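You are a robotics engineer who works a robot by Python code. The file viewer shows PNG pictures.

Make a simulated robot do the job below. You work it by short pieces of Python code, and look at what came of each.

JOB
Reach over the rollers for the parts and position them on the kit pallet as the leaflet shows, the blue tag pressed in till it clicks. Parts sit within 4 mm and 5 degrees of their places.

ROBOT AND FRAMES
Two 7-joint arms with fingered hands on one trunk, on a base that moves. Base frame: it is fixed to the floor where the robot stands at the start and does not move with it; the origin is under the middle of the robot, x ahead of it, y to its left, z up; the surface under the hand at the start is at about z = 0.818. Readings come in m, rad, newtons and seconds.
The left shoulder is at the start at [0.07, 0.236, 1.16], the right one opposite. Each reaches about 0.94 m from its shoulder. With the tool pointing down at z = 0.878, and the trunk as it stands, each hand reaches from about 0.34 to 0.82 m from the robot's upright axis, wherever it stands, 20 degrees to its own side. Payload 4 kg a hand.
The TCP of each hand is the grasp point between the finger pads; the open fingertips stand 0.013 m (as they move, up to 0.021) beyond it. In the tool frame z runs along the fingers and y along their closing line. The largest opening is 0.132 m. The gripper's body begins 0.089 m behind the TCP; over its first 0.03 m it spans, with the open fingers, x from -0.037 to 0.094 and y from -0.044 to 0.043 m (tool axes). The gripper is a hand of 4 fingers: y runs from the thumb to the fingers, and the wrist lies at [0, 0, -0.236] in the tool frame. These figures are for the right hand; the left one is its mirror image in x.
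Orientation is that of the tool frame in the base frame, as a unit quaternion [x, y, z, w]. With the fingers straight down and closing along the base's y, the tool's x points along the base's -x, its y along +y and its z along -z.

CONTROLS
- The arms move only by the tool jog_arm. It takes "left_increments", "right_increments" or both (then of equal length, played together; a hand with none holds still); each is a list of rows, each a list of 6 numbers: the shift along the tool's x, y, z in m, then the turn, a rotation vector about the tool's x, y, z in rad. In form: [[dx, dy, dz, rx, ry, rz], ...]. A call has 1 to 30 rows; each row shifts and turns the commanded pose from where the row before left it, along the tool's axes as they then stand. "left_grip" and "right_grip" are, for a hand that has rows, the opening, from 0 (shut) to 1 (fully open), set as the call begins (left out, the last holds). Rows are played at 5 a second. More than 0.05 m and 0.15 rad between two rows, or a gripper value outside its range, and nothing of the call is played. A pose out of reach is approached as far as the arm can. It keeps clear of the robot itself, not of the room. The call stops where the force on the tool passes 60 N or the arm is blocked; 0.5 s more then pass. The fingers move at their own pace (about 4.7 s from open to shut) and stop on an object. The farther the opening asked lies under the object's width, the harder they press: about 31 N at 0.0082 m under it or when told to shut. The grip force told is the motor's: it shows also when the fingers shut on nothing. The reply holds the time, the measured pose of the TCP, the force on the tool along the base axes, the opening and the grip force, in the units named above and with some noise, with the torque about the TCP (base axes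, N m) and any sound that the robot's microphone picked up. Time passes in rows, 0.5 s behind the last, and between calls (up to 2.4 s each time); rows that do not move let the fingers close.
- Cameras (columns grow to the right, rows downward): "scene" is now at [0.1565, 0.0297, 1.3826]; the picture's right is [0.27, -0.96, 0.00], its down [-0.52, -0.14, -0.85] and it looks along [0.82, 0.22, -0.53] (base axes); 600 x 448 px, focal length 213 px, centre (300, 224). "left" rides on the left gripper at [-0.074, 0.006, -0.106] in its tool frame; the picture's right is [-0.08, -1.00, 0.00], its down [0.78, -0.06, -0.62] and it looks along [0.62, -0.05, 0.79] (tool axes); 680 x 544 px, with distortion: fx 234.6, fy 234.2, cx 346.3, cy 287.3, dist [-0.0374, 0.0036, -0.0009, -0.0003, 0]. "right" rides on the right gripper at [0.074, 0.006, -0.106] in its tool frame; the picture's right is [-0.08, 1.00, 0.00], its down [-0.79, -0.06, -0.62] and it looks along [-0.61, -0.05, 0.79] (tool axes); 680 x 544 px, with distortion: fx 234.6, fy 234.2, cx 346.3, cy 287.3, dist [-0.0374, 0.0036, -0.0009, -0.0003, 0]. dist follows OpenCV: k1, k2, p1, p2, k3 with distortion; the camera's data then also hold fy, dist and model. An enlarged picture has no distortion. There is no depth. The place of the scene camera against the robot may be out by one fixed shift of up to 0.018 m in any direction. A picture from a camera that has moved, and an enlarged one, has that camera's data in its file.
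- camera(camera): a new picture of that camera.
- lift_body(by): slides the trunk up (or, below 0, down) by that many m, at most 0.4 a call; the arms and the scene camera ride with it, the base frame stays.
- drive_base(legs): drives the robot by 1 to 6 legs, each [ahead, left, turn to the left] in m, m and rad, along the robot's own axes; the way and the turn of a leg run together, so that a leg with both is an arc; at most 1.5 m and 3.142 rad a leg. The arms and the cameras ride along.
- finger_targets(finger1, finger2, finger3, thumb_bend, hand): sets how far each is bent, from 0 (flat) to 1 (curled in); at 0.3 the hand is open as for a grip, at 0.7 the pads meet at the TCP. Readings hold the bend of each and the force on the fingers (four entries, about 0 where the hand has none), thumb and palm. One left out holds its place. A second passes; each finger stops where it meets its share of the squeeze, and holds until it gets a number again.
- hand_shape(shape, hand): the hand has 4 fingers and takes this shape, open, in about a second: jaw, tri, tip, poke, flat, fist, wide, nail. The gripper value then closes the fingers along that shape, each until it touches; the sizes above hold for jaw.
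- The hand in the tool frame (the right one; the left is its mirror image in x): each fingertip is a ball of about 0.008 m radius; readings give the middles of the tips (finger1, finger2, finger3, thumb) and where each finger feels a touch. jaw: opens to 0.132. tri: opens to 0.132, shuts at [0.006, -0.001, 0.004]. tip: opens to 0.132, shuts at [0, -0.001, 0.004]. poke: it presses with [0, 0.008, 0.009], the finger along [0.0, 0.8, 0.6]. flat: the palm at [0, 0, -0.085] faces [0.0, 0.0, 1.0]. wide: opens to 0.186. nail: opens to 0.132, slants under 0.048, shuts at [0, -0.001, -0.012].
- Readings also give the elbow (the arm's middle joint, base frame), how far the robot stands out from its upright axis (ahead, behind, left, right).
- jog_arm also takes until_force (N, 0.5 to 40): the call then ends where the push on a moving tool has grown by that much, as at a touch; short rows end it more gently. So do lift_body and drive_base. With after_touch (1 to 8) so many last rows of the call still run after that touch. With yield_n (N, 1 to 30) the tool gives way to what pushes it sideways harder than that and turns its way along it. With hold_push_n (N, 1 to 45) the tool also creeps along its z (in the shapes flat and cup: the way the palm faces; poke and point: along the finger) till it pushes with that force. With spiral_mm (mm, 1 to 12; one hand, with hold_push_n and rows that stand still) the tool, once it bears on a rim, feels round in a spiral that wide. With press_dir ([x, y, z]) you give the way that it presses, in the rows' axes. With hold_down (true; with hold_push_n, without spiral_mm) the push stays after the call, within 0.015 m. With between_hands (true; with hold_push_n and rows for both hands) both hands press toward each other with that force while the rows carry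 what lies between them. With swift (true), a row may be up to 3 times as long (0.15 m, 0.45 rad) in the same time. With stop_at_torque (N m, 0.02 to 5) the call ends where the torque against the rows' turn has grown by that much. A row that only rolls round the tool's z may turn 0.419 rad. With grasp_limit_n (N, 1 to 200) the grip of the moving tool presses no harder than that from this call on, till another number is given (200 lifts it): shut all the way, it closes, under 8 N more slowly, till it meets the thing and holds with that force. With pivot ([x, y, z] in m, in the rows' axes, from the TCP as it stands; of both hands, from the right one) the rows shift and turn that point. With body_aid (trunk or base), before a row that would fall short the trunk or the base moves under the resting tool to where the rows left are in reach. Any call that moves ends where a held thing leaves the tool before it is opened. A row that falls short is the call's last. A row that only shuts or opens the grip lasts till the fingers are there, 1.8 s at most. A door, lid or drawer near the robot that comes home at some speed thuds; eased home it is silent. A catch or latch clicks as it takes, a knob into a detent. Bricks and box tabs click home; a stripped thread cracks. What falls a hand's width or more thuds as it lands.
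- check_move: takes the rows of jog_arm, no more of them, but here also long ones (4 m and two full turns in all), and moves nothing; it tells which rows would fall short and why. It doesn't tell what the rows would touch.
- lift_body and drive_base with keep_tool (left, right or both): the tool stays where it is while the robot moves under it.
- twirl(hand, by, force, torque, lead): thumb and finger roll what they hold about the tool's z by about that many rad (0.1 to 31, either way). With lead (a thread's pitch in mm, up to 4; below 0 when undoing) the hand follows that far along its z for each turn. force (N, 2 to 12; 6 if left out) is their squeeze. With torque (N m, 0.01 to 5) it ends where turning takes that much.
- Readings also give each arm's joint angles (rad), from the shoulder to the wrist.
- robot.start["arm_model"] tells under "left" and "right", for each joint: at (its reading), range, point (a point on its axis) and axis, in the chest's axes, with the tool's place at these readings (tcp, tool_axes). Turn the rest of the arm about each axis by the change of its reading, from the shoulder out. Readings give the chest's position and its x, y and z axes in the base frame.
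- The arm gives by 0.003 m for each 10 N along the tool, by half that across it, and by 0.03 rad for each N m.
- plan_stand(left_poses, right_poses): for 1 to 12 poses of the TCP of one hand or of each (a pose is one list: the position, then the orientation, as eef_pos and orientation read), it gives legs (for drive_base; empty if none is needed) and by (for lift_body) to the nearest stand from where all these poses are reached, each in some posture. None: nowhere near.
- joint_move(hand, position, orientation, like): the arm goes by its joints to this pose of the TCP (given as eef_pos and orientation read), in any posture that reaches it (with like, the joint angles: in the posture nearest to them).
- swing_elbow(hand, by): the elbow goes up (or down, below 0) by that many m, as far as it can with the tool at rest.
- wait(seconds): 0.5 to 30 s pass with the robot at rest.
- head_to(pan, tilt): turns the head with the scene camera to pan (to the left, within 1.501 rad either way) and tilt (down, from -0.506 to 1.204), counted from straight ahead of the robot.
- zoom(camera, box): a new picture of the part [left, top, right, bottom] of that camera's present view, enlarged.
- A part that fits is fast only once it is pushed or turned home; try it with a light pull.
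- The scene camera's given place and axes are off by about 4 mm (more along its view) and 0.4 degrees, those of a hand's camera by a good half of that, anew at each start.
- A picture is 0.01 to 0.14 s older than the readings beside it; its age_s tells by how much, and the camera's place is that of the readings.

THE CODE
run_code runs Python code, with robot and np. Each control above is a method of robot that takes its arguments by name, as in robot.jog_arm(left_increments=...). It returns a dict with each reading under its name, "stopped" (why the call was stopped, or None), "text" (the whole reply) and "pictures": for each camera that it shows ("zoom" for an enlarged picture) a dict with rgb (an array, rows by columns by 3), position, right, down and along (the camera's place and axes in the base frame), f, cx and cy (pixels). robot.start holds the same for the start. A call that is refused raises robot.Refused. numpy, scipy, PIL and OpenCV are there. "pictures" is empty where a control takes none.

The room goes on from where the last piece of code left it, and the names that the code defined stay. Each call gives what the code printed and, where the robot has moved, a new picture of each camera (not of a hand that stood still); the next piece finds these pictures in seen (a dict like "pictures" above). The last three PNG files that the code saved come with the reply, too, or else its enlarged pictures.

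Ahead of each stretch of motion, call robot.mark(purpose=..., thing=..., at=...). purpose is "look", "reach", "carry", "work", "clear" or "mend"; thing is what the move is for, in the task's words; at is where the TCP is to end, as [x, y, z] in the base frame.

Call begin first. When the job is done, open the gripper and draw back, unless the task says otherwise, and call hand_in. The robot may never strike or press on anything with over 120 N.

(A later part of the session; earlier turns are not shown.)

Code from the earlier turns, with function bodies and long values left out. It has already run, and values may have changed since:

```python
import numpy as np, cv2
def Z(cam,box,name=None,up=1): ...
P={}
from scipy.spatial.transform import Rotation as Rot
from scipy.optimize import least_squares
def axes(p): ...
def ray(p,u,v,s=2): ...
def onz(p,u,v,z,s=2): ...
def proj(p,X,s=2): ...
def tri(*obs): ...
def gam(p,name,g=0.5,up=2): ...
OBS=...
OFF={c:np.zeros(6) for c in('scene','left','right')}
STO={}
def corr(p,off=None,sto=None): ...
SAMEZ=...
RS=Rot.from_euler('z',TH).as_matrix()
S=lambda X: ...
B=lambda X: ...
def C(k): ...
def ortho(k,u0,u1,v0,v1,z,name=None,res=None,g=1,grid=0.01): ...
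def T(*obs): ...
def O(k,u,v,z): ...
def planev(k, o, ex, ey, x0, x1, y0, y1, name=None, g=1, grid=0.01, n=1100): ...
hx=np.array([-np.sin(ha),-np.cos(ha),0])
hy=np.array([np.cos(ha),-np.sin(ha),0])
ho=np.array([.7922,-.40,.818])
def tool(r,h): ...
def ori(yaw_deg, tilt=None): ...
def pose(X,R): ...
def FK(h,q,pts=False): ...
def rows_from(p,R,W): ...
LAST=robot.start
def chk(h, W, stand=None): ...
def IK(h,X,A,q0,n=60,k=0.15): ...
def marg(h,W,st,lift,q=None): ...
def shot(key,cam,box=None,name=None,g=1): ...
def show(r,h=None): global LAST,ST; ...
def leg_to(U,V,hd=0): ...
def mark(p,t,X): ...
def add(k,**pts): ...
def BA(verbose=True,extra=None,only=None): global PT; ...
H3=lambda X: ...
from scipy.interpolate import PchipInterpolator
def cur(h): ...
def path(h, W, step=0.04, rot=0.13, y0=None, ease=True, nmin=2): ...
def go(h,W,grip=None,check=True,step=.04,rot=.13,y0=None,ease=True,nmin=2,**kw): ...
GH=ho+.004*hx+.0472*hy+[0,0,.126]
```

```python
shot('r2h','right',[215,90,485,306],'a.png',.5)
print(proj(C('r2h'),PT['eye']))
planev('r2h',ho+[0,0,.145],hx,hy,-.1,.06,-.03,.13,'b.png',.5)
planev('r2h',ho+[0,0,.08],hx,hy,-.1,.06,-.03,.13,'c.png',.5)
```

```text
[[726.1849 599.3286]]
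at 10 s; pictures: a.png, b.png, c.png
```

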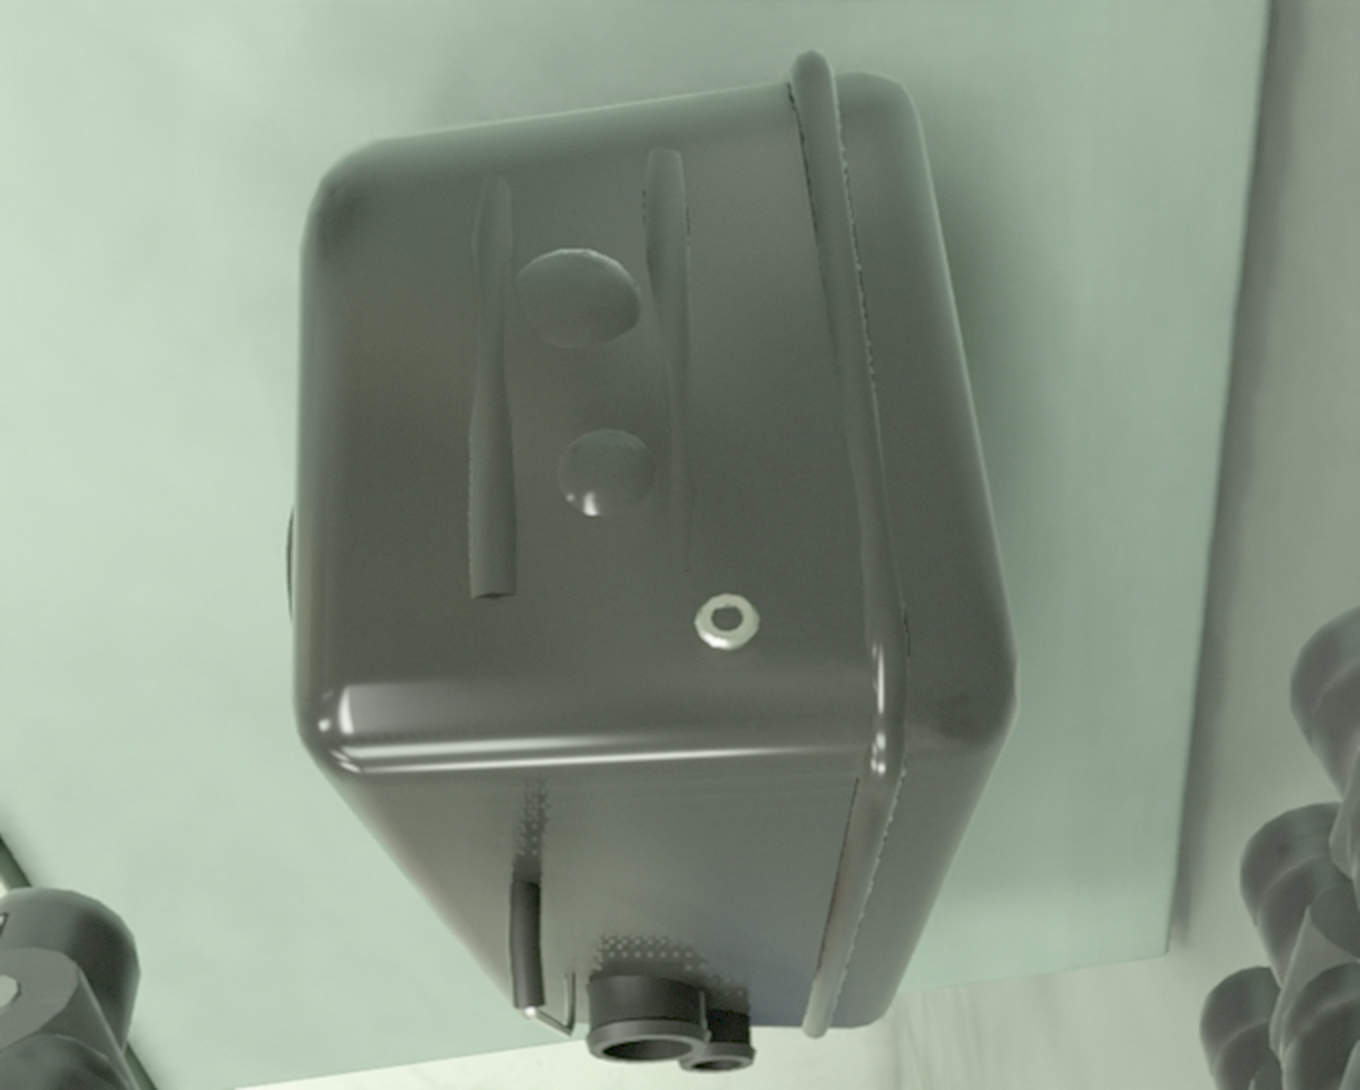

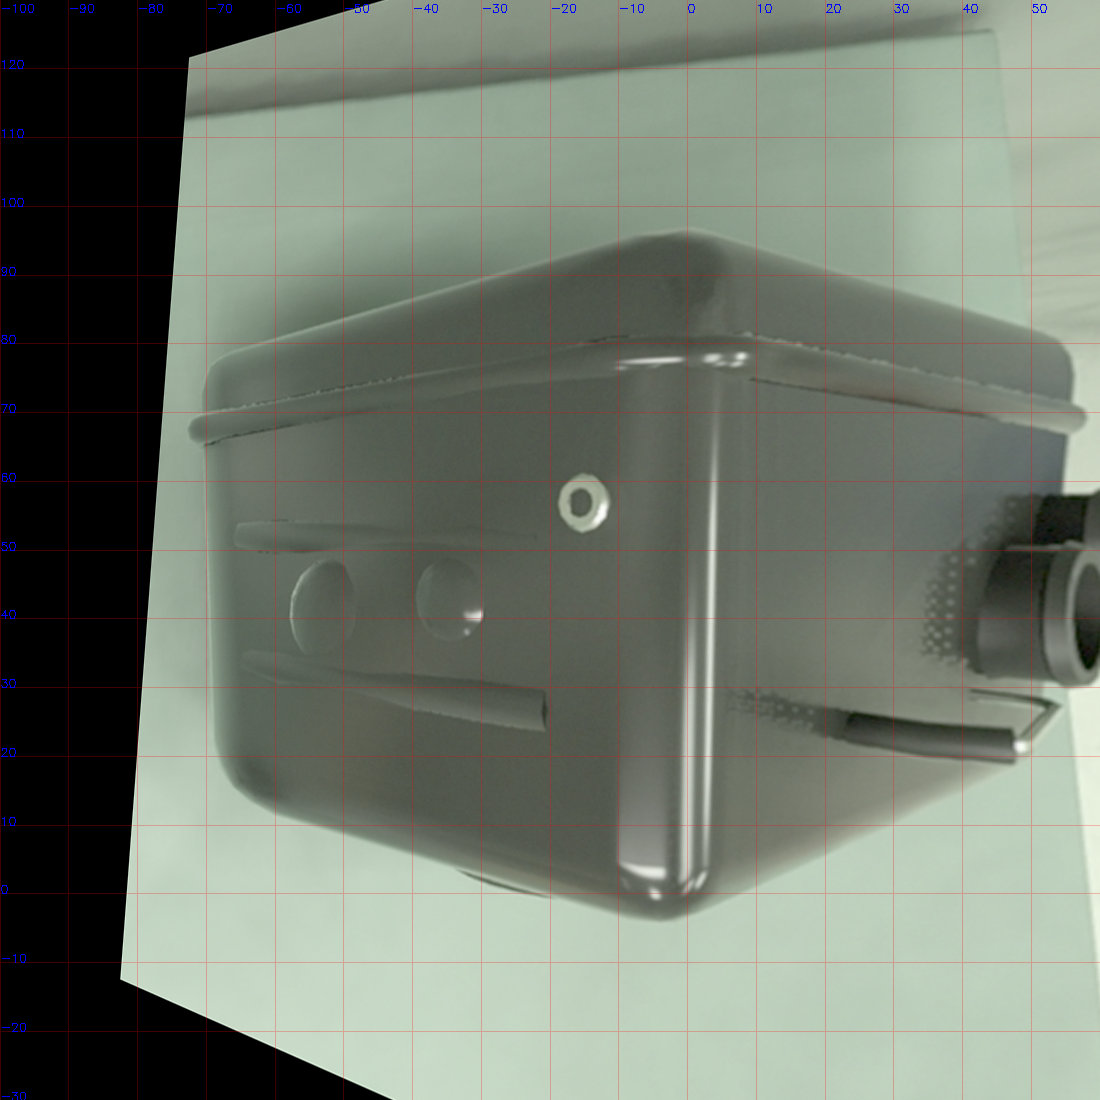

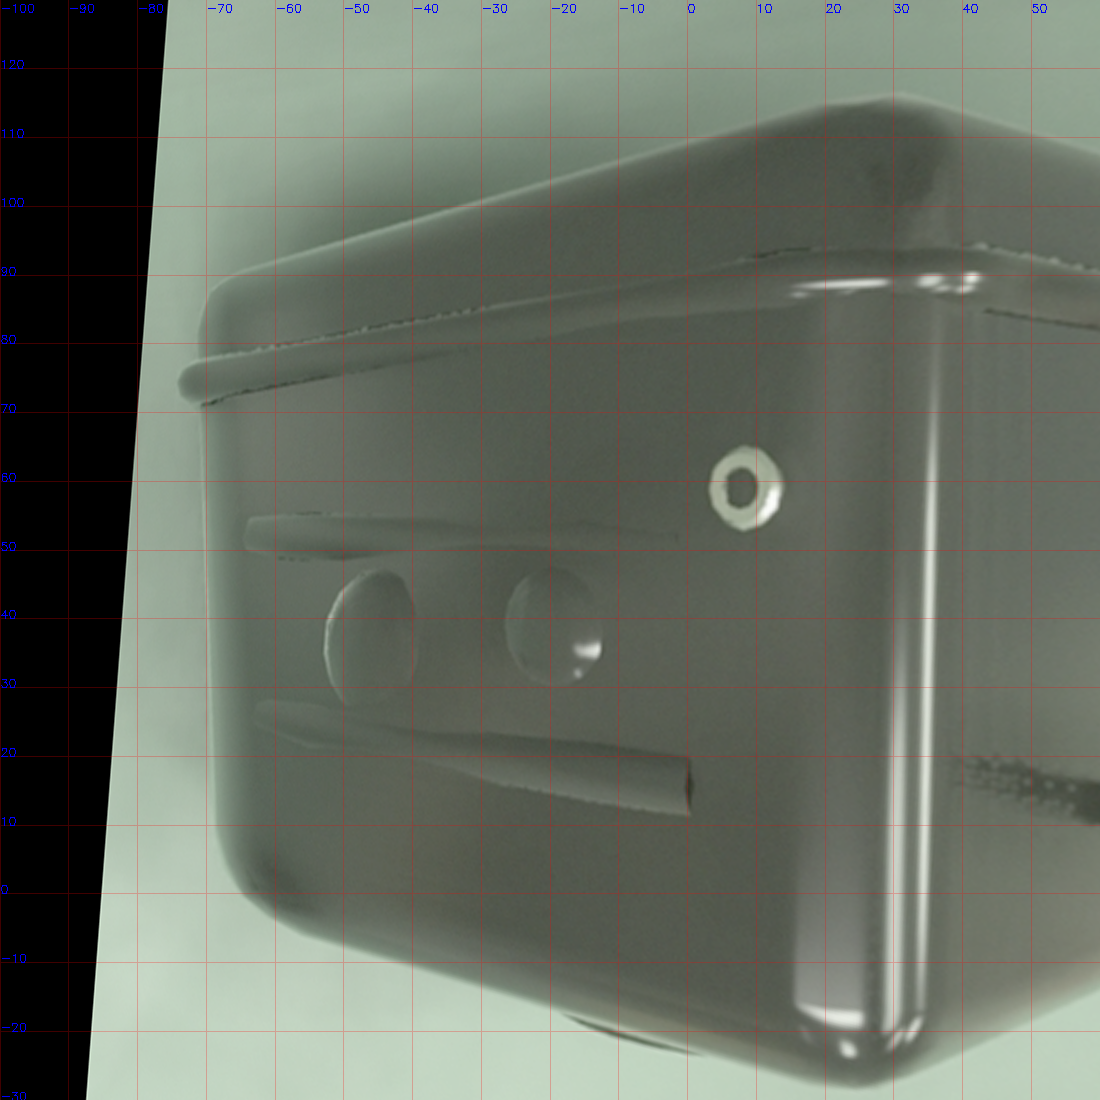

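```python
add('r2h',eye=(727,621))
go('right',[(GH,-96.15)],step=.015)
r=robot.jog_arm(right_increments=[[0]*6]*3,right_grip=0.0); show(r,'right'); print(r['text'])
```

```text
rows 6
every row is in reach
t 11.6 stopped None [("right joints allow a turn about the tool's z of", [1.047, -5.236])]
  right [ 0.8396 -0.4095  0.9448] yaw -96.17 z [ 0.004  -0.0094 -0.9999] F [-0.1, 0.1, 0.8] M [-0.02, 0.02, -0.01] w 0.1318 0.0 [0.0, 0.0, 0.1, 0.0, 0.0, 0.1] q [1.888, 0.714, -2.274, 1.173, -1.199, 0.396, 2.121]
t 13.9 stopped None [('left_mean force', [0.05, 0.01, -0.03]), ('right_mean force', [0.09, 0.09, -0.03]), ('right_touch', [[0.0231, 0.0496, 0.0052], [-0.0005, 0.0492, 0.0052], [-0.0234, 0.0492, 0.005], [0.0004, -0.0515, 0.0034]]), ("right joints allow a turn about the tool's z of", [1.047, -5.236])]
  right [ 0.8393 -0.4095  0.9448] yaw -96.17 z [ 0.0073 -0.0071 -0.9999] F [-0.5, 0.0, 0.4] M [0.04, -0.11, 0.01] w 0.0921 31.4 [11.3, 11.3, 11.4, 0.0, 34.9, 0.0] q [1.888, 0.719, -2.272, 1.18, -1.197, 0.393, 2.124]
time: 13.9
left_eef_pos: [0.5518, 0.5159, 1.1974]
left_orientation: [-0.123, 0.992, 0.001, 0.0]
left_ft_force: [0.0, 1.2, -0.7]
left_mean force: [0.05, 0.01, -0.03]
left_wrist_torque: [-0.01, 0.0, -0.02]
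left_gripper_width: 0.1317
left_gripper_force: 0.2
left_shape: jaw
left_bend: [0.3, 0.3, 0.3, 0.3]
left_finger forces: [0.0, 0.1, 0.1, 0.0, 0.0, 0.1]
left_fingertips: [[-0.023, 0.074, 0.0057], [0.0002, 0.0736, 0.0051], [0.023, 0.0736, 0.0053], [-0.0003, -0.0757, 0.004]]
left_joint angles: [-0.178, 2.48, 0.377, 1.997, -1.164, 0.82, -2.269]
left_elbow: [0.2477, 0.5377, 1.5441]
right_eef_pos: [0.916, -0.182, 0.9448]
right_orientation: [0.652, 0.758, 0.001, 0.005]
right_ft_force: [-0.5, 0.0, 0.4]
right_mean force: [0.09, 0.09, -0.03]
right_wrist_torque: [0.04, -0.11, 0.01]
right_gripper_width: 0.0921
right_gripper_force: 31.4
right_shape: jaw
right_bend: [0.42, 0.42, 0.42, 0.42]
right_finger forces: [11.3, 11.3, 11.4, 0.0, 34.9, 0.0]
right_fingertips: [[0.0231, 0.0537, 0.0054], [-0.0002, 0.0544, 0.0055], [-0.0233, 0.0541, 0.0051], [0.0006, -0.0581, 0.004]]
right_touch: [[0.0231, 0.0496, 0.0052], [-0.0005, 0.0492, 0.0052], [-0.0234, 0.0492, 0.005], [0.0004, -0.0515, 0.0034]]
right_joint angles: [1.888, 0.719, -2.272, 1.18, -1.197, 0.393, 2.124]
right_elbow: [0.6467, -0.2734, 1.3347]
right joints allow a turn about the tool's z of: [1.047, -5.236]
trunk travel left (down, up): [-0.75, 0.19]
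robot x, y, heading: [0.2061, 0.0703, 0.246]
stands out: [0.7, 0.288, 0.522, 0.527]
chest position: [0.2124, 0.0738, 1.2683]
chest axes: [[0.9696, 0.2445, -0.0033], [-0.2445, 0.9697, 0.0002], [0.0033, 0.0006, 1.0]]
head pan, tilt: [-0.099, 0.949]
at 14 s; pictures: scene, right
```

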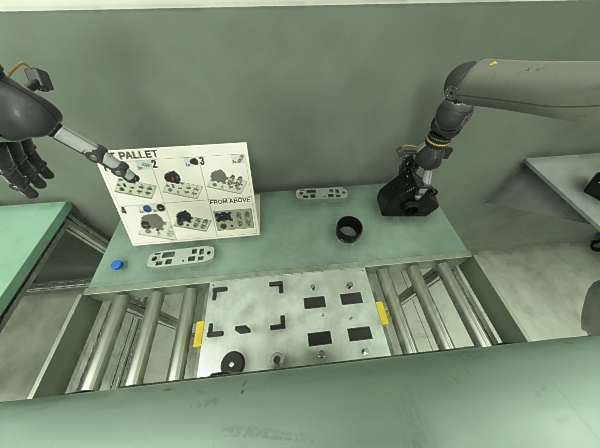

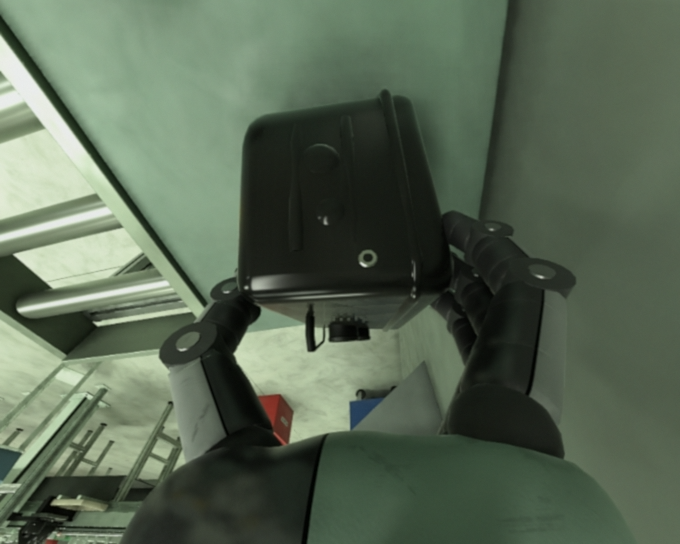

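```python
shot('r3h','right',[175,80,515,352]); shot('s3h','scene',[368,160,448,226]); GRASP_H=LAST
PH=np.array([.521,.139,.961])
mark('carry','housing (black part)',PH)
go('right',[([.835,-.405,.99],-96),([.80,-.35,1.035],-76),([.57,.07,1.04],62),([.523,.139,1.025],90)],rot=.142,step=.04)
shot('r4h','right',[175,80,515,352],'b.png',.5); gam(P['r3h'],'a.png')
```

```text
rows 26
every row is in reach
t 15.7 stopped stopped in row 6 (right hand): the held thing left the tool; the commanded pose is now the measured one [("right joints allow a turn about the tool's z of", [1.047, -4.887]), ('stopped in row 6 (right hand)', 'the held thing left the tool; the commanded pose is now the measured one')]
  right [ 0.7827 -0.3241  1.0373] yaw -66.98 z [-0.0028 -0.0002 -1.    ] F [1.1, -0.4, -0.4] M [0.02, 0.02, 0.01] w 0.0271 0.0 [0.0, 0.0, 0.0, 0.0, 0.1, 0.0] q [2.145, 0.763, -2.231, 1.599, -1.318, 0.396, 1.906]
at 16 s; pictures: scene, right, b.png, a.png
```

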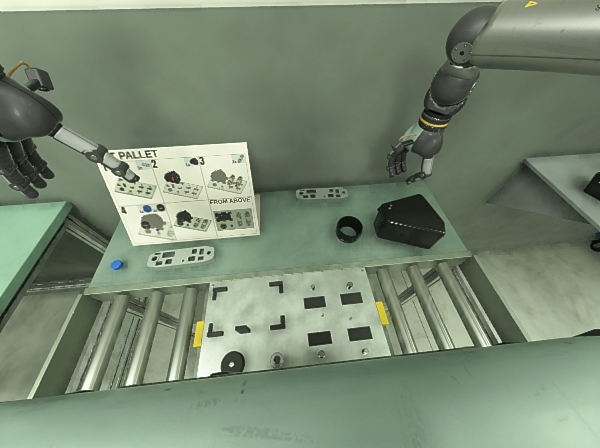

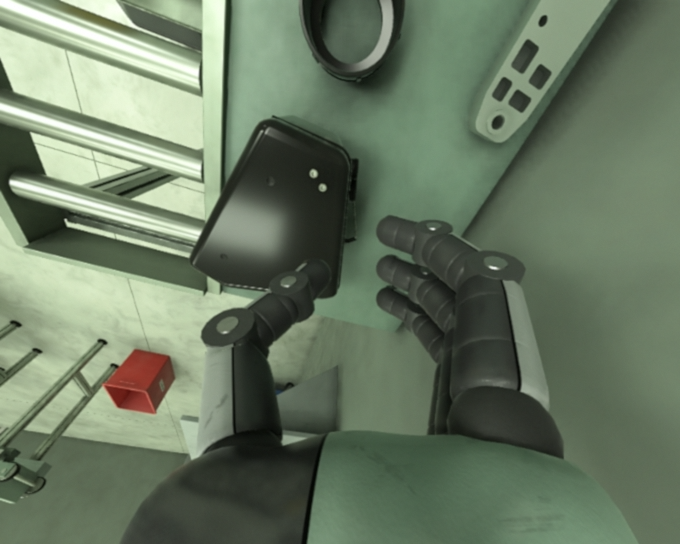

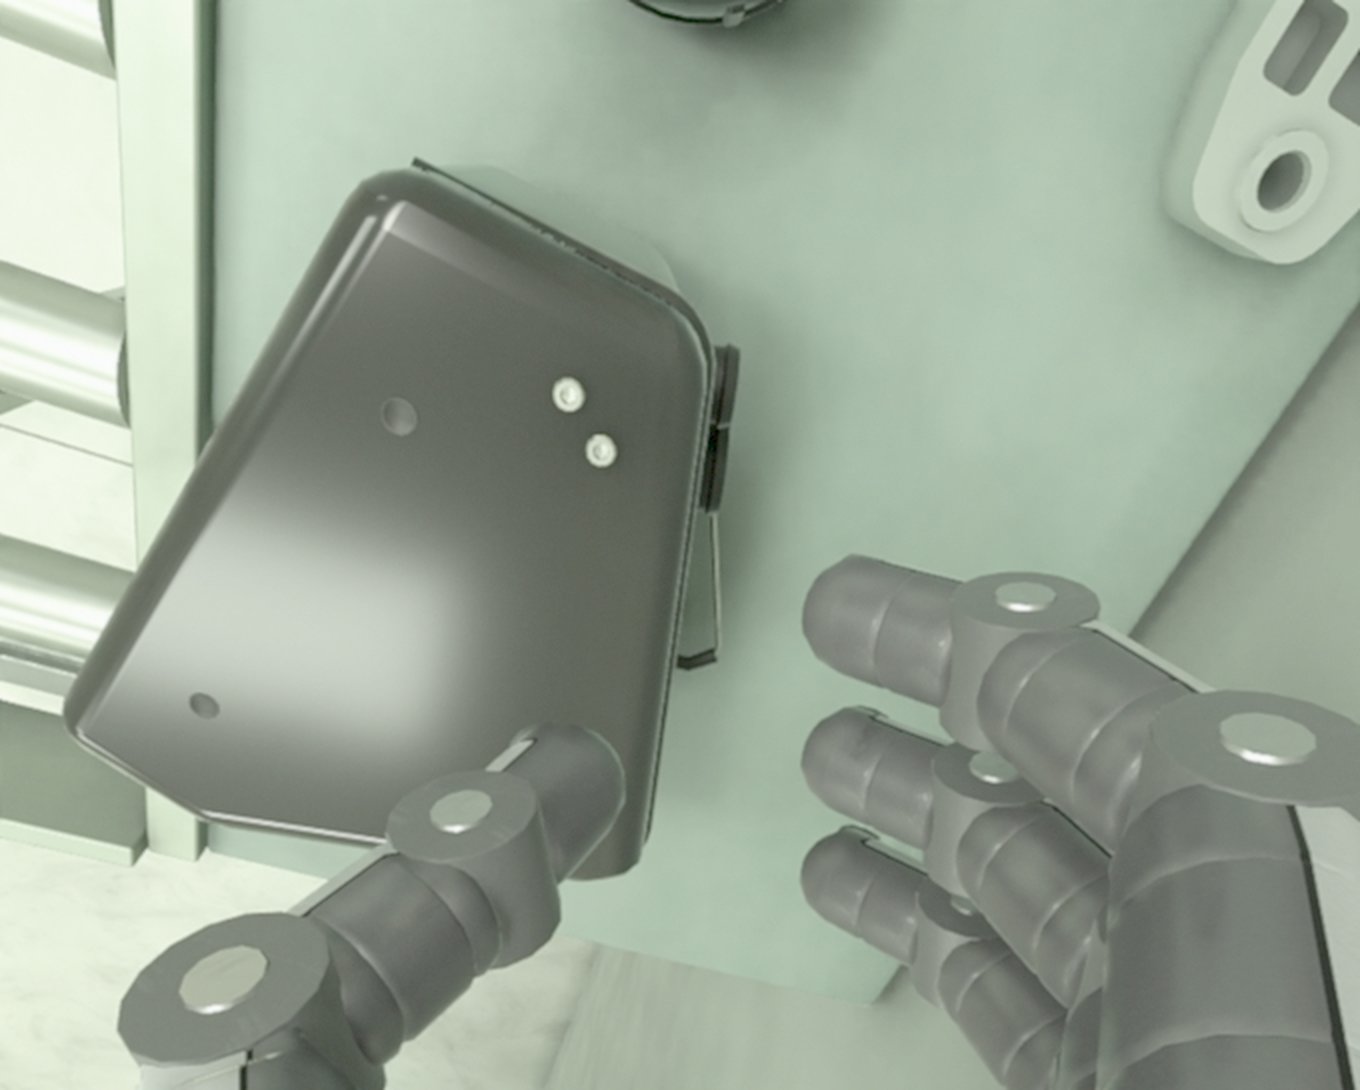

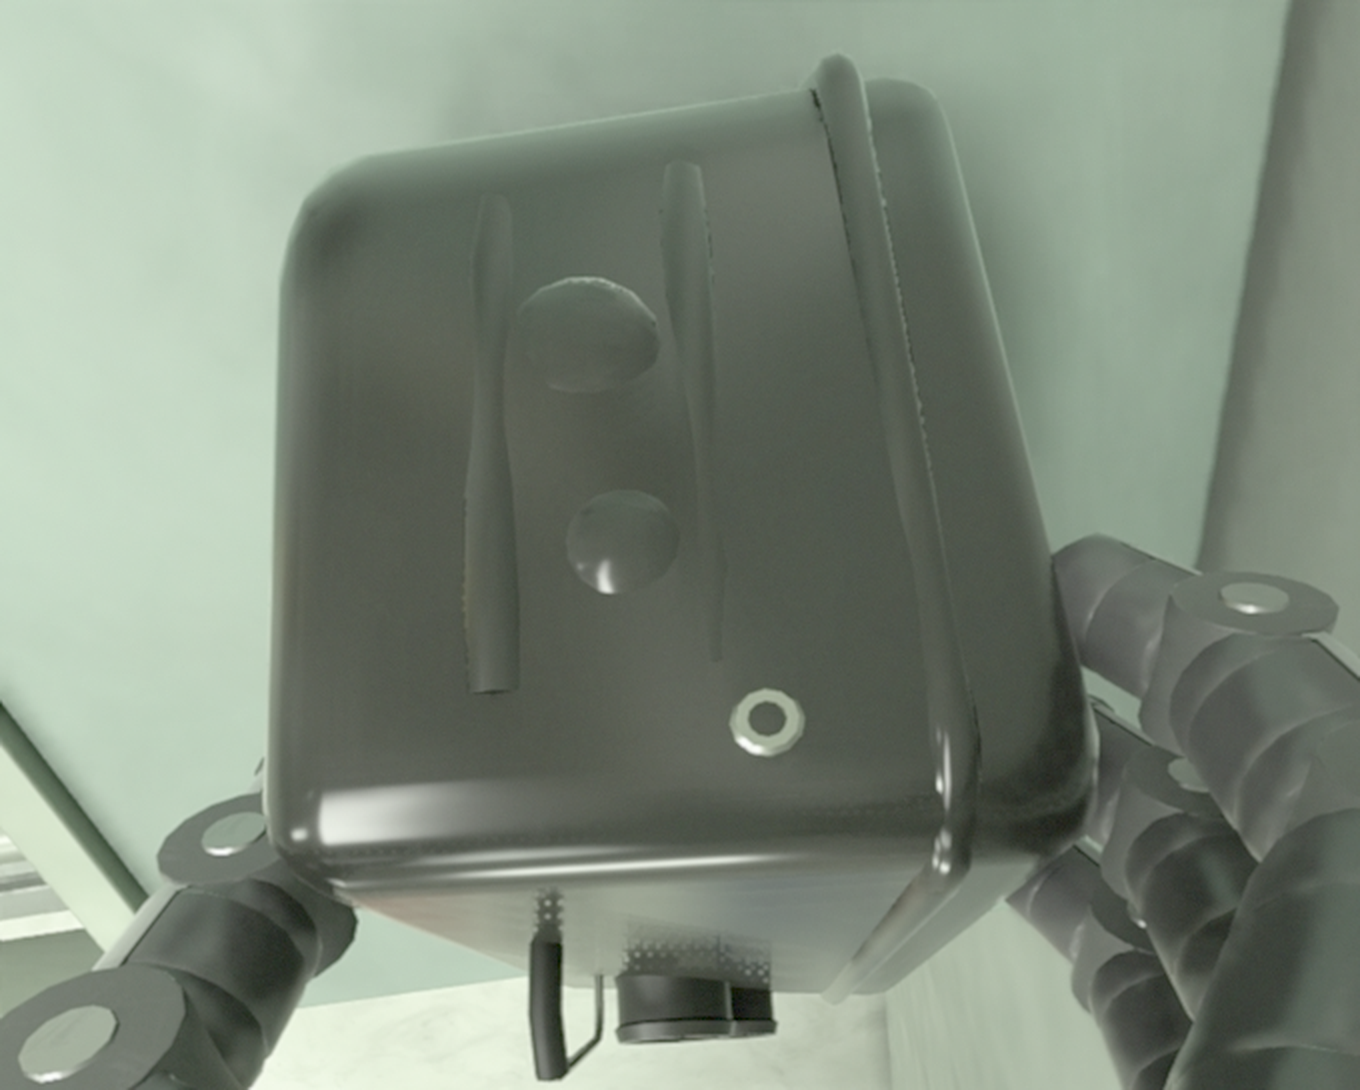

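```python
print(LAST['text'][:400])
shot('s4h','scene',[328,172,458,268],'a.png',.5)
shot('r4h','right',[175,80,515,352])
ortho('r4h',.61,.87,-.53,-.27,.9365,'b.png',g=.5)
ortho('s4h',.61,.87,-.53,-.27,.9365,'c.png',g=.5)
# finger joints in the earlier grip, in the tool frame
def onx(k,u,v,x,r,h='right'):
    p,R=tool(r,h); o,d=ray(C(k),u,v); o=R.inv().apply(o-p); d=R.inv().apply(d); return o+d*(x-o[0])/d[0]
print('grip100',onx('r3h',1254,598,.0322,GRASP_H),onx('r3h',232,832,.010,GRASP_H),onx('r3h',68,1041,.0107,GRASP_H))
print('grip27',onx('r4h',1025,597,.0322,LAST),onx('r4h',1268,738,.0327,LAST),onx('r4h',460,810,.010,LAST),onx('r4h',223,979,.0107,LAST),LAST['right_fingertips'])
```

```text
time: 15.7
left_eef_pos: [0.5521, 0.5161, 1.1973]
left_orientation: [-0.123, 0.992, 0.001, 0.0]
left_ft_force: [-0.4, 0.1, 0.2]
left_wrist_torque: [0.02, 0.01, -0.01]
left_gripper_width: 0.1317
left_gripper_force: 0.1
left_shape: jaw
left_bend: [0.3, 0.3, 0.3, 0.3]
left_finger forces: [0.1, 0.0, 0.0, 0.0, 0.0, 0.0]
left_fingertips: [[-0.023, 0.074, 0.0057], [0.0002, 0.0736, 0.0051], [0.023, 0.0736
grip100 [ 0.0322  0.0587 -0.0211] [ 0.01   -0.0575 -0.0195] [ 0.0107 -0.0598 -0.0525]
grip27 [ 0.0322  0.0404 -0.009 ] [ 0.0327  0.0508 -0.0412] [ 0.01   -0.0291 -0.0119] [ 0.0107 -0.0485 -0.0405] [[0.0228, 0.023, 0.0047], [0.0001, 0.0233, 0.0052], [-0.0231, 0.0227, 0.0054], [0.0, -0.0201, 0.0029]]
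at 17 s; pictures: a.png, b.png, c.png
```

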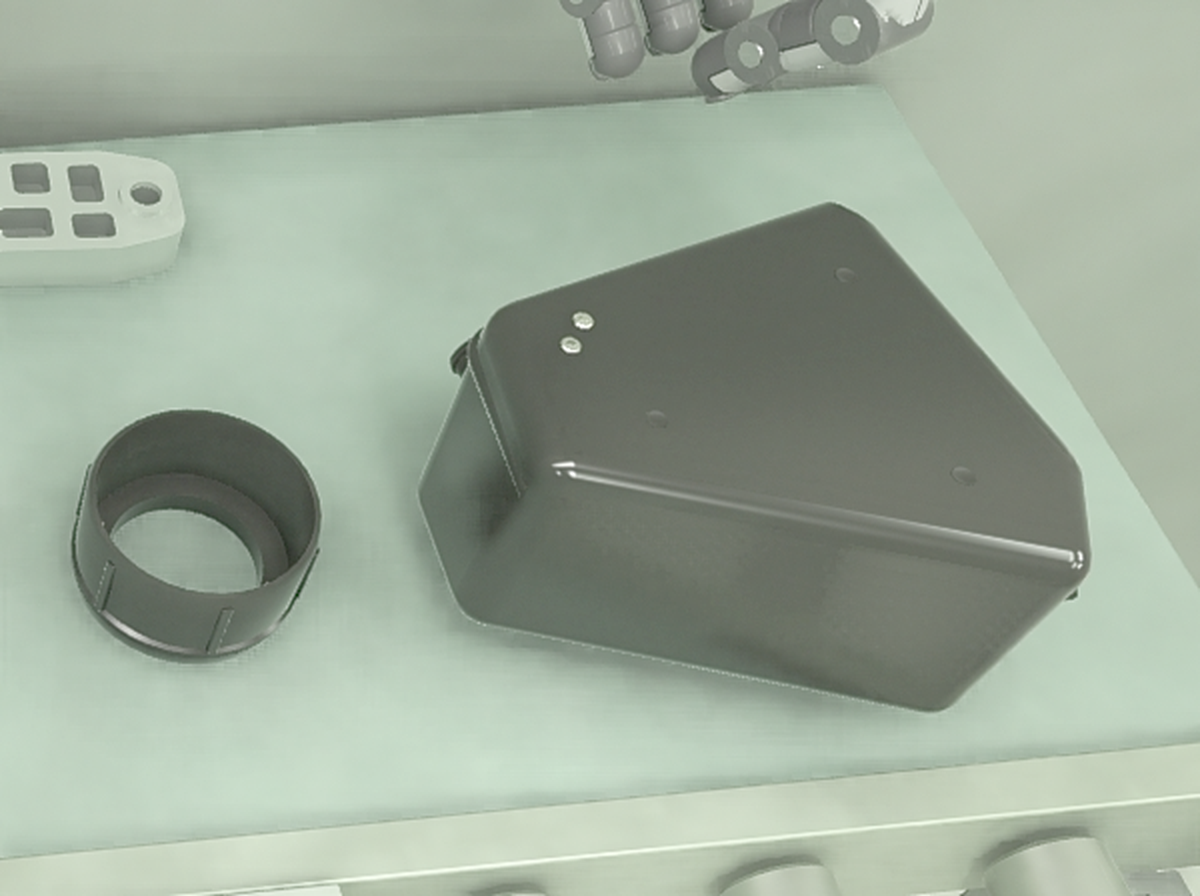

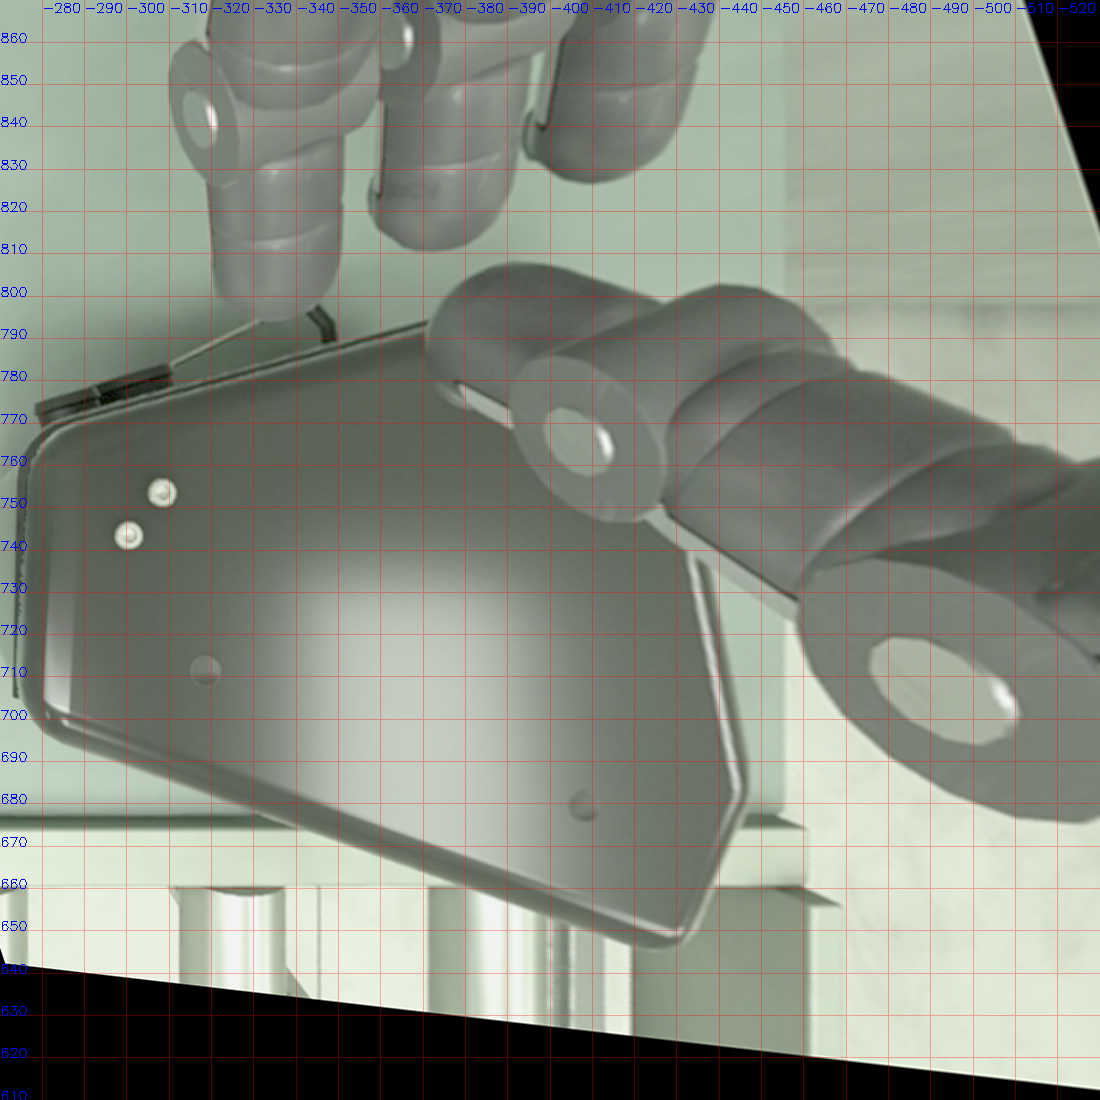

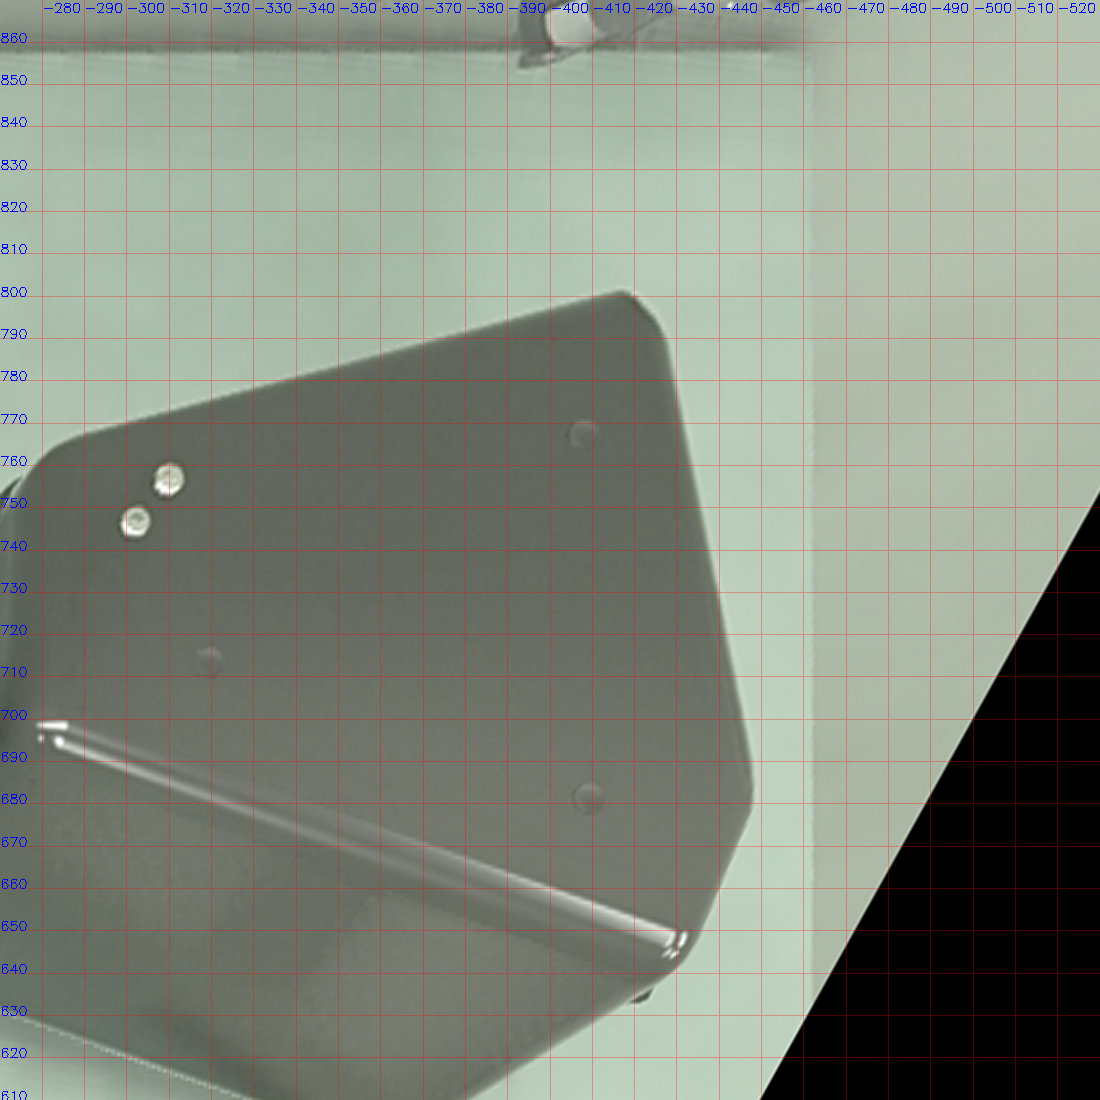

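```python
for n,a,b in [('scr1',(571,345),(568,395)),('scr2',(583,321),(601,451)),('d1',(656,419),(399,416)),('d2',(963,476),(204,705))]:
    print(n,T(('s4h',*a),('r4h',*b)))
print('front base edge',[O('s4h',u,v,.842) for u,v in [(495,626),(700,668),(910,710)]])
print('back base edge',[O('r4h',u,v,.933) for u,v in [(340,215),(210,445),(85,665)]])
print('ring now',O('s4h',205,502,.8664),'before',O('s1p2',863,617,.8664))
print('table front edge',O('r4h',214,200,.818),O('s4h',600,800,.823))
print(LAST['time'],cur('right')[:2])
```

```text
scr1 (array([ 0.7477, -0.3017,  0.9355]), array([1.0051, 1.0051]))
scr2 (array([ 0.7575, -0.31  ,  0.9354]), array([0.5357, 0.5357]))
d1 (array([ 0.7141, -0.3177,  0.9358]), array([1.5735, 1.5735]))
d2 (array([ 0.6772, -0.4019,  0.9418]), array([1.9746, 1.9746]))
front base edge [array([ 0.6945, -0.289 ,  0.842 ]), array([ 0.6701, -0.3561,  0.842 ]), array([ 0.6462, -0.4231,  0.842 ])]
back base edge [array([ 0.6986, -0.2842,  0.933 ]), array([ 0.6752, -0.3364,  0.933 ]), array([ 0.6451, -0.4033,  0.933 ])]
ring now [ 0.7424 -0.189   0.8664] before [ 0.7417 -0.1886  0.8664]
table front edge [ 0.6305 -0.3101  0.818 ] [ 0.632  -0.3123  0.823 ]
15.7 (array([ 0.7827, -0.3241,  1.0373]), np.float64(-66.97917874668202))
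at 17 s; pictures: none, as the robot has not moved
```

```python
r=robot.camera(camera='right'); print(r['text'][:600]); print(r['pictures']['right']['position'],P['r4h']['position'],r['pictures']['right']['right'],P['r4h']['right'])
shot('r4w','right',[170,0,620,360],'a.png',.6)
print(proj(C('r4w'),np.array([PT[n] for n in('P2sm','P2mid','P2a','P2c')])))
shot('s4h2','scene',[328,172,458,268]); print(np.abs(P['s4h2']['rgb'].astype(int)-P['s4h']['rgb']).mean(),proj(C('s4h'),PT['P2sm']),P['s4h']['position'],P['s1h']['position'])
```

```text
taken
[ 0.7984 -0.0503  1.1423] [ 0.7984 -0.0503  1.1423] [ 0.835   0.5502 -0.0015] [ 0.835   0.5502 -0.0015]
[[ 964.1714  398.5735]
 [1114.1909   78.8038]
 [1052.6634  195.5727]
 [1031.3932  332.944 ]]
0.7988789682539682 [[145.4641 194.3302]] [0.3442 0.1    1.4544] [0.344  0.1018 1.4553]
at 17 s; pictures: a.png
```

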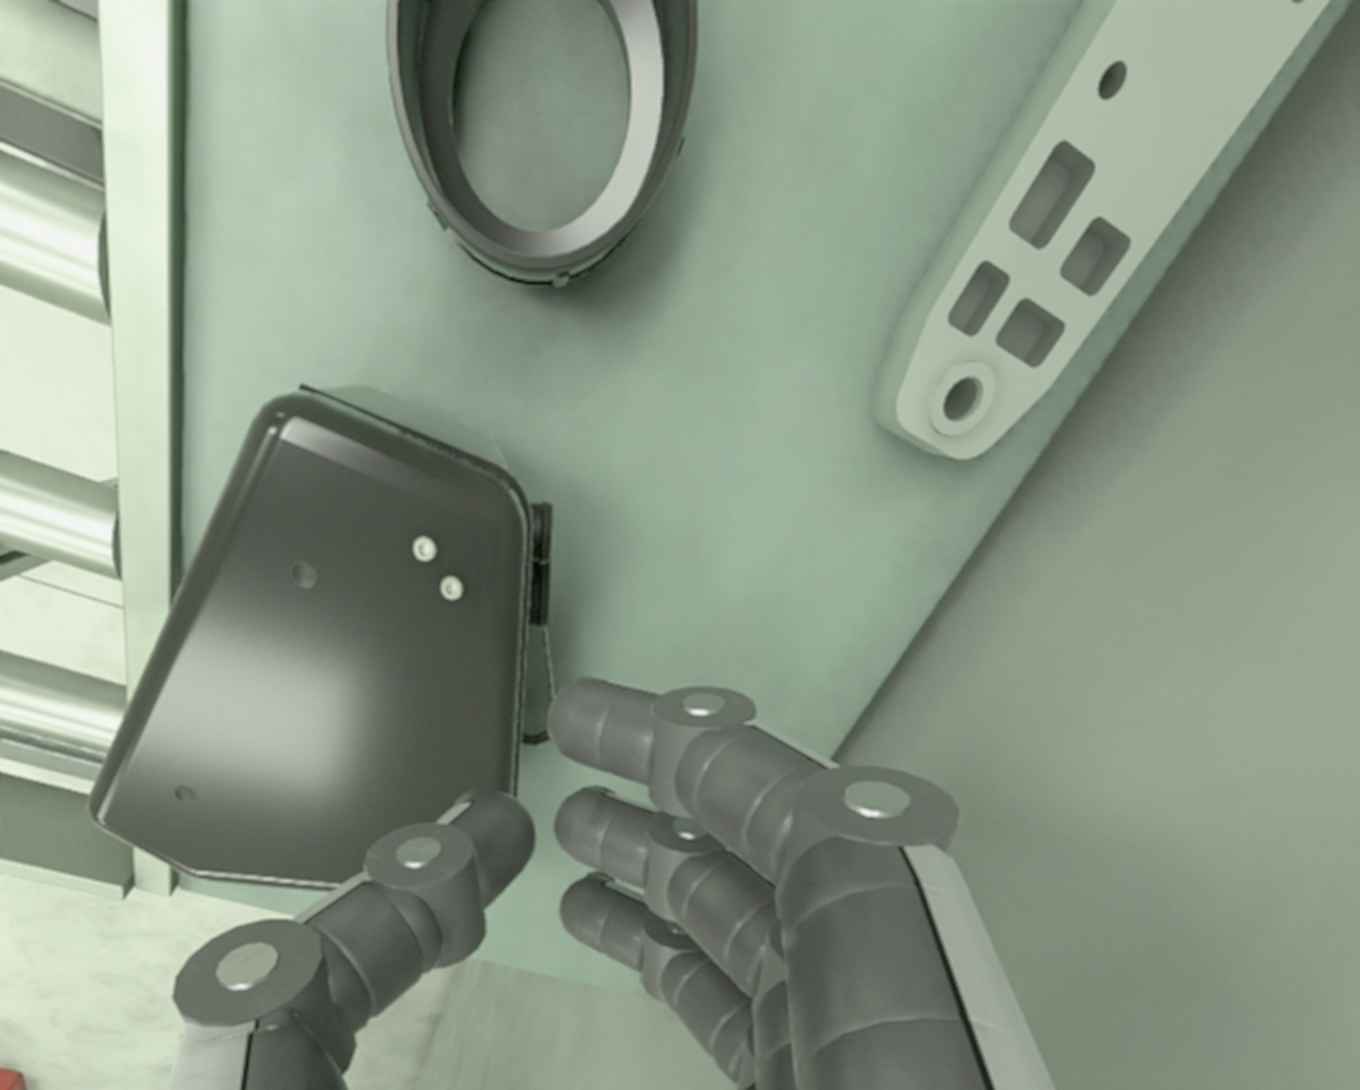

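```python
add('r4w',P2sm=(961,399),P2mid=(1112,79),P2a=(1051,195),P2c=(1030,333),scr1=(424,549),scr2=(451,588),d1=(305,575),d2=(185,794))
add('s4h',P2sm=(146,193),P2c=(86,184),scr1=(571,345),scr2=(583,321),d1=(656,419),d2=(963,476))
BA(only=['eye','scr1','scr2','d1','d2','P2sm','P2big','Afar','Bfar','boss'])
```

```text
cost 41.08209638440755 n 185
scene [-12.5079   6.8137   1.0213  -1.4372   0.3296  -5.4873]
left [ 0.913  -0.1027 -1.4973  3.2505  0.5712 -1.2861]
right [-2.283  -1.1129 -1.5689 -0.3632 -0.3109  4.2082]
('left', 0) [-0.02  0.22  0.13 -0.92  0.38 -0.69]
('left', 3) [ 0.06 -0.22 -0.15  1.28 -0.33  0.57]
('right', 0) [-0.04  0.23 -0.26 -0.66  0.84 -0.13]
('right', 3) [ 0.01 -0.3   0.1   1.58 -0.45  0.12]
('right', 4) [-0.13 -0.36 -0.1   0.49 -0.16 -0.08]
('right', 7) [ 0.07  0.39  0.23 -1.38 -0.22  0.43]
('scene', 0) [-0.35  0.02 -1.14 -0.05 -0.28 -0.17]
('scene', 3) [-0.47  0.22  0.04 -0.06  0.32 -0.16]
('scene', 7) [ 0.01  0.25  1.17  0.06 -0.03  0.18]
eye [ 0.8494 -0.3877  0.9679]
scr1 [ 0.7426 -0.2999  0.9399]
scr2 [ 0.7524 -0.3077  0.9398]
d1 [ 0.711  -0.3181  0.9379]
d2 [ 0.6786 -0.4071  0.9381]
P2sm [ 0.9128 -0.2106  0.8453]
P2big [ 0.9258 -0.0461  0.8453]
Afar [ 0.5552 -0.0384  0.8569]
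Bfar [ 0.5502 -0.1453  0.857 ]
boss [0.3924 0.1764 0.8543]
at 17 s; pictures: none, as the robot has not moved
```

```python
def dirv(a): a=np.radians(a); return np.array([np.cos(a),np.sin(a),0])
# housing frame: x toward the pointed end, t from front face to back face, h up from its base (right-handed)
def lying(neck,al,th):
    hz0=dirv(al); hx0=dirv(al+90); up=np.array([0,0,1.])
    A=np.array([hx0,up,hz0]).T
    piv=np.r_[neck,.818]-.0285*hz0; pl=np.array([.0065,-.020,.0325])
    Rt=Rot.from_rotvec(-np.radians(th)*hx0).as_matrix(); A=Rt@A
    return piv-A@pl,A
def wp(o,A,X,M,y0):
    # tool at X (housing frame) with axes M (columns, housing frame) -> waypoint
    R=Rot.from_matrix(RS@A@M); z=S(R.apply([0,0,1])); c=np.cross([0,0,-1],z); n=np.linalg.norm(c)
    t=c/max(n,1e-9)*np.arctan2(n,-z[2]); yv=S((Rot.from_rotvec(B(t)).inv()*R).apply([0,1,0]))
    y=np.degrees(np.arctan2(-yv[0],yv[1])); y+=360*round((y0-y)/360)
    return (o+A@np.array(X),y,np.degrees(t))
def cols(y,z): y=np.array(y,float);z=np.array(z,float); return np.array([np.cross(y,z),y,z]).T
MP=cols([0,0,-1],[0,-1,0])
def MG(phi): f=np.radians(phi); return cols([0,1,0],[-np.sin(f),0,-np.cos(f)])
NECK=np.array([.7236,-.3786])
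def XG(phi,back=0): f=np.radians(phi); return np.array([.0065,.051,.061])+(.047+back)*np.array([np.sin(f),0,np.cos(f)])
AN=np.array([[0,1,0],[-1,0,0],[0,0,1.]]).T; ON=np.array([.570,.135,.8345])
for al in (-80,-95,-110,-125):
    W=[wp(*lying(NECK,-19.8,0),[.0065,.113,.061],MP,70),wp(*lying(NECK,al,0),[.0065,.113,.061],MP,0),wp(*lying(NECK,al,37),[.0065,.113,.061],MP,0),
       wp(*lying(NECK,al,37),XG(8,.07),MG(8),0),wp(*lying(NECK,al,37),XG(8),MG(8),0),wp(ON+[0,0,.07],AN,XG(8),MG(8),90),wp(ON,AN,XG(8),MG(8),90)]
    WW=[(w[0],ori(w[1],w[2])) for w in W]
    print(al,marg('right',WW,(.217,.0155,-.7),.11,np.array(LAST['right_joint angles'])))
    print(chk('right',WW)['text'].split('\n')[0])
for w in W: print(w)
```

```text
-80 0.12/5 0.11/5 0.08/5   --   0.01/3 0.04/2   --  
right hand would fall short: row 4, 5 (row 4: joint 3 at its end (1 is at the shoulder); short by 0.018 m and 0.209 rad; another posture of the arm reaches the last pose; with body_aid the robot looks for a place from which the rows are in reach)
-95 0.12/5 0.11/5 0.05/5 0.09/3 0.35/5 0.04/2   --  
every row is in reach
-110 0.12/5 0.11/5 0.00/5 0.37/5 0.51/5 0.04/2   --  
every row is in reach
-125 0.12/5 0.11/5   --   0.74/5 0.86/5 0.04/2   --  
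right hand would fall short: row 3 (row 3: joint 3, 5 at its end (1 is at the shoulder); short by 0.006 m and 0.052 rad; another posture of the arm reaches the last pose; with body_aid the robot looks for a place from which the rows are in reach)
(array([ 0.7236, -0.3786,  0.951 ]), np.float64(70.2), array([0., 0., 0.]))
(array([ 0.7236, -0.3786,  0.951 ]), np.float64(-35.00000000000001), array([0., 0., 0.]))
(array([ 0.7728, -0.3083,  0.9414]), np.float64(-35.000000000000014), array([-30.3086,  21.2223,   0.    ]))
(array([ 0.7117, -0.424 ,  0.9616]), np.float64(-31.006471946214642), array([ 48.4064, -22.5923,   0.    ]))
(array([ 0.7354, -0.3731,  0.9199]), np.float64(-31.006471946214642), array([ 48.4064, -22.5923,   0.    ]))
(array([0.519, 0.148, 1.012]), np.float64(90.0), array([-8., -0., -0.]))
(array([0.519, 0.148, 0.942]), np.float64(90.0), array([-8., -0., -0.]))
at 17 s; pictures: scene, right
```

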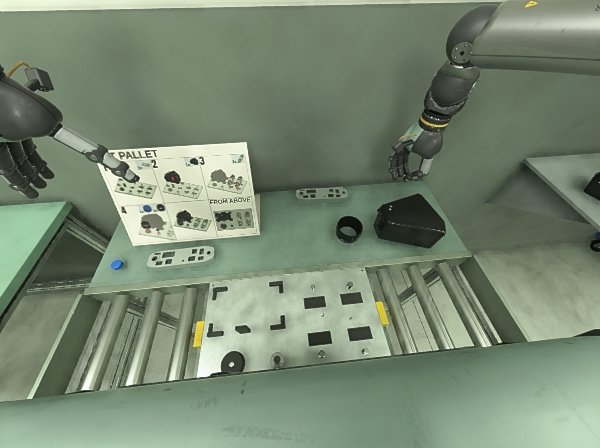

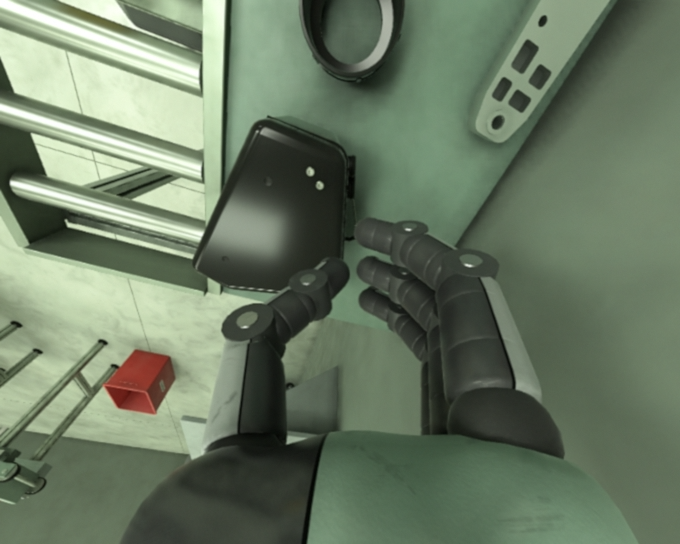

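```python
w0=wp(*lying(NECK,-19.8,0),[.0065,.113,.063],MP,70)
mark('mend','housing (black part)',w0[0])
go('right',[(w0[0]+[.005,.005,.045],40),(w0[0]+[0,0,.012],70.2)],grip=.074/.132,y0=-60,rot=.14)
print(LAST['right_fingertips'])
go('right',[(w0[0]+[0,0,-.005],70.2)],step=.002,ease=False,until_force=4)
print(LAST['right_fingertips'])
```

```text
rows 19
every row is in reach
t 20.9 stopped None [("right joints allow a turn about the tool's z of", [3.491, -2.443])]
  right [ 0.7261 -0.3797  0.9624] yaw 70.36 z [-0.0009  0.0018 -1.    ] F [-1.0, -0.5, -0.2] M [-0.02, -0.01, 0.04] w 0.0731 0.0 [0.1, 0.0, 0.0, 0.1, 0.1, 0.0] q [2.105, 0.99, -2.311, 1.766, -1.241, 0.225, -0.532]
[[0.0232, 0.0447, 0.0049], [0.0002, 0.0449, 0.0058], [-0.0225, 0.0455, 0.0047], [-0.0005, -0.0458, 0.0041]]
rows 9
every row is in reach
t 22.8 stopped stopped in row 7 (right hand): the force on the tool changed by as much as was asked; the commanded pose now lies on the row's line, as far along as the tool got [("right joints allow a turn about the tool's z of", [3.491, -2.443]), ('stopped in row 7 (right hand)', "the force on the tool changed by as much as was asked; the commanded pose now lies on the row's line, as far along as the tool got")]
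  right [ 0.7259 -0.3787  0.9526] yaw 70.28 z [-0.0027  0.0008 -1.    ] F [-0.2, 0.2, -0.2] M [-0.01, -0.03, 0.0] w 0.0732 0.1 [0.0, 0.1, 0.1, 0.0, 0.0, 0.0] q [2.082, 0.99, -2.311, 1.766, -1.223, 0.209, -0.527]
[[0.0232, 0.0447, 0.0049], [0.0002, 0.0449, 0.0058], [-0.0225, 0.0455, 0.0047], [-0.0005, -0.0458, 0.0041]]
at 23 s; pictures: scene, right
```

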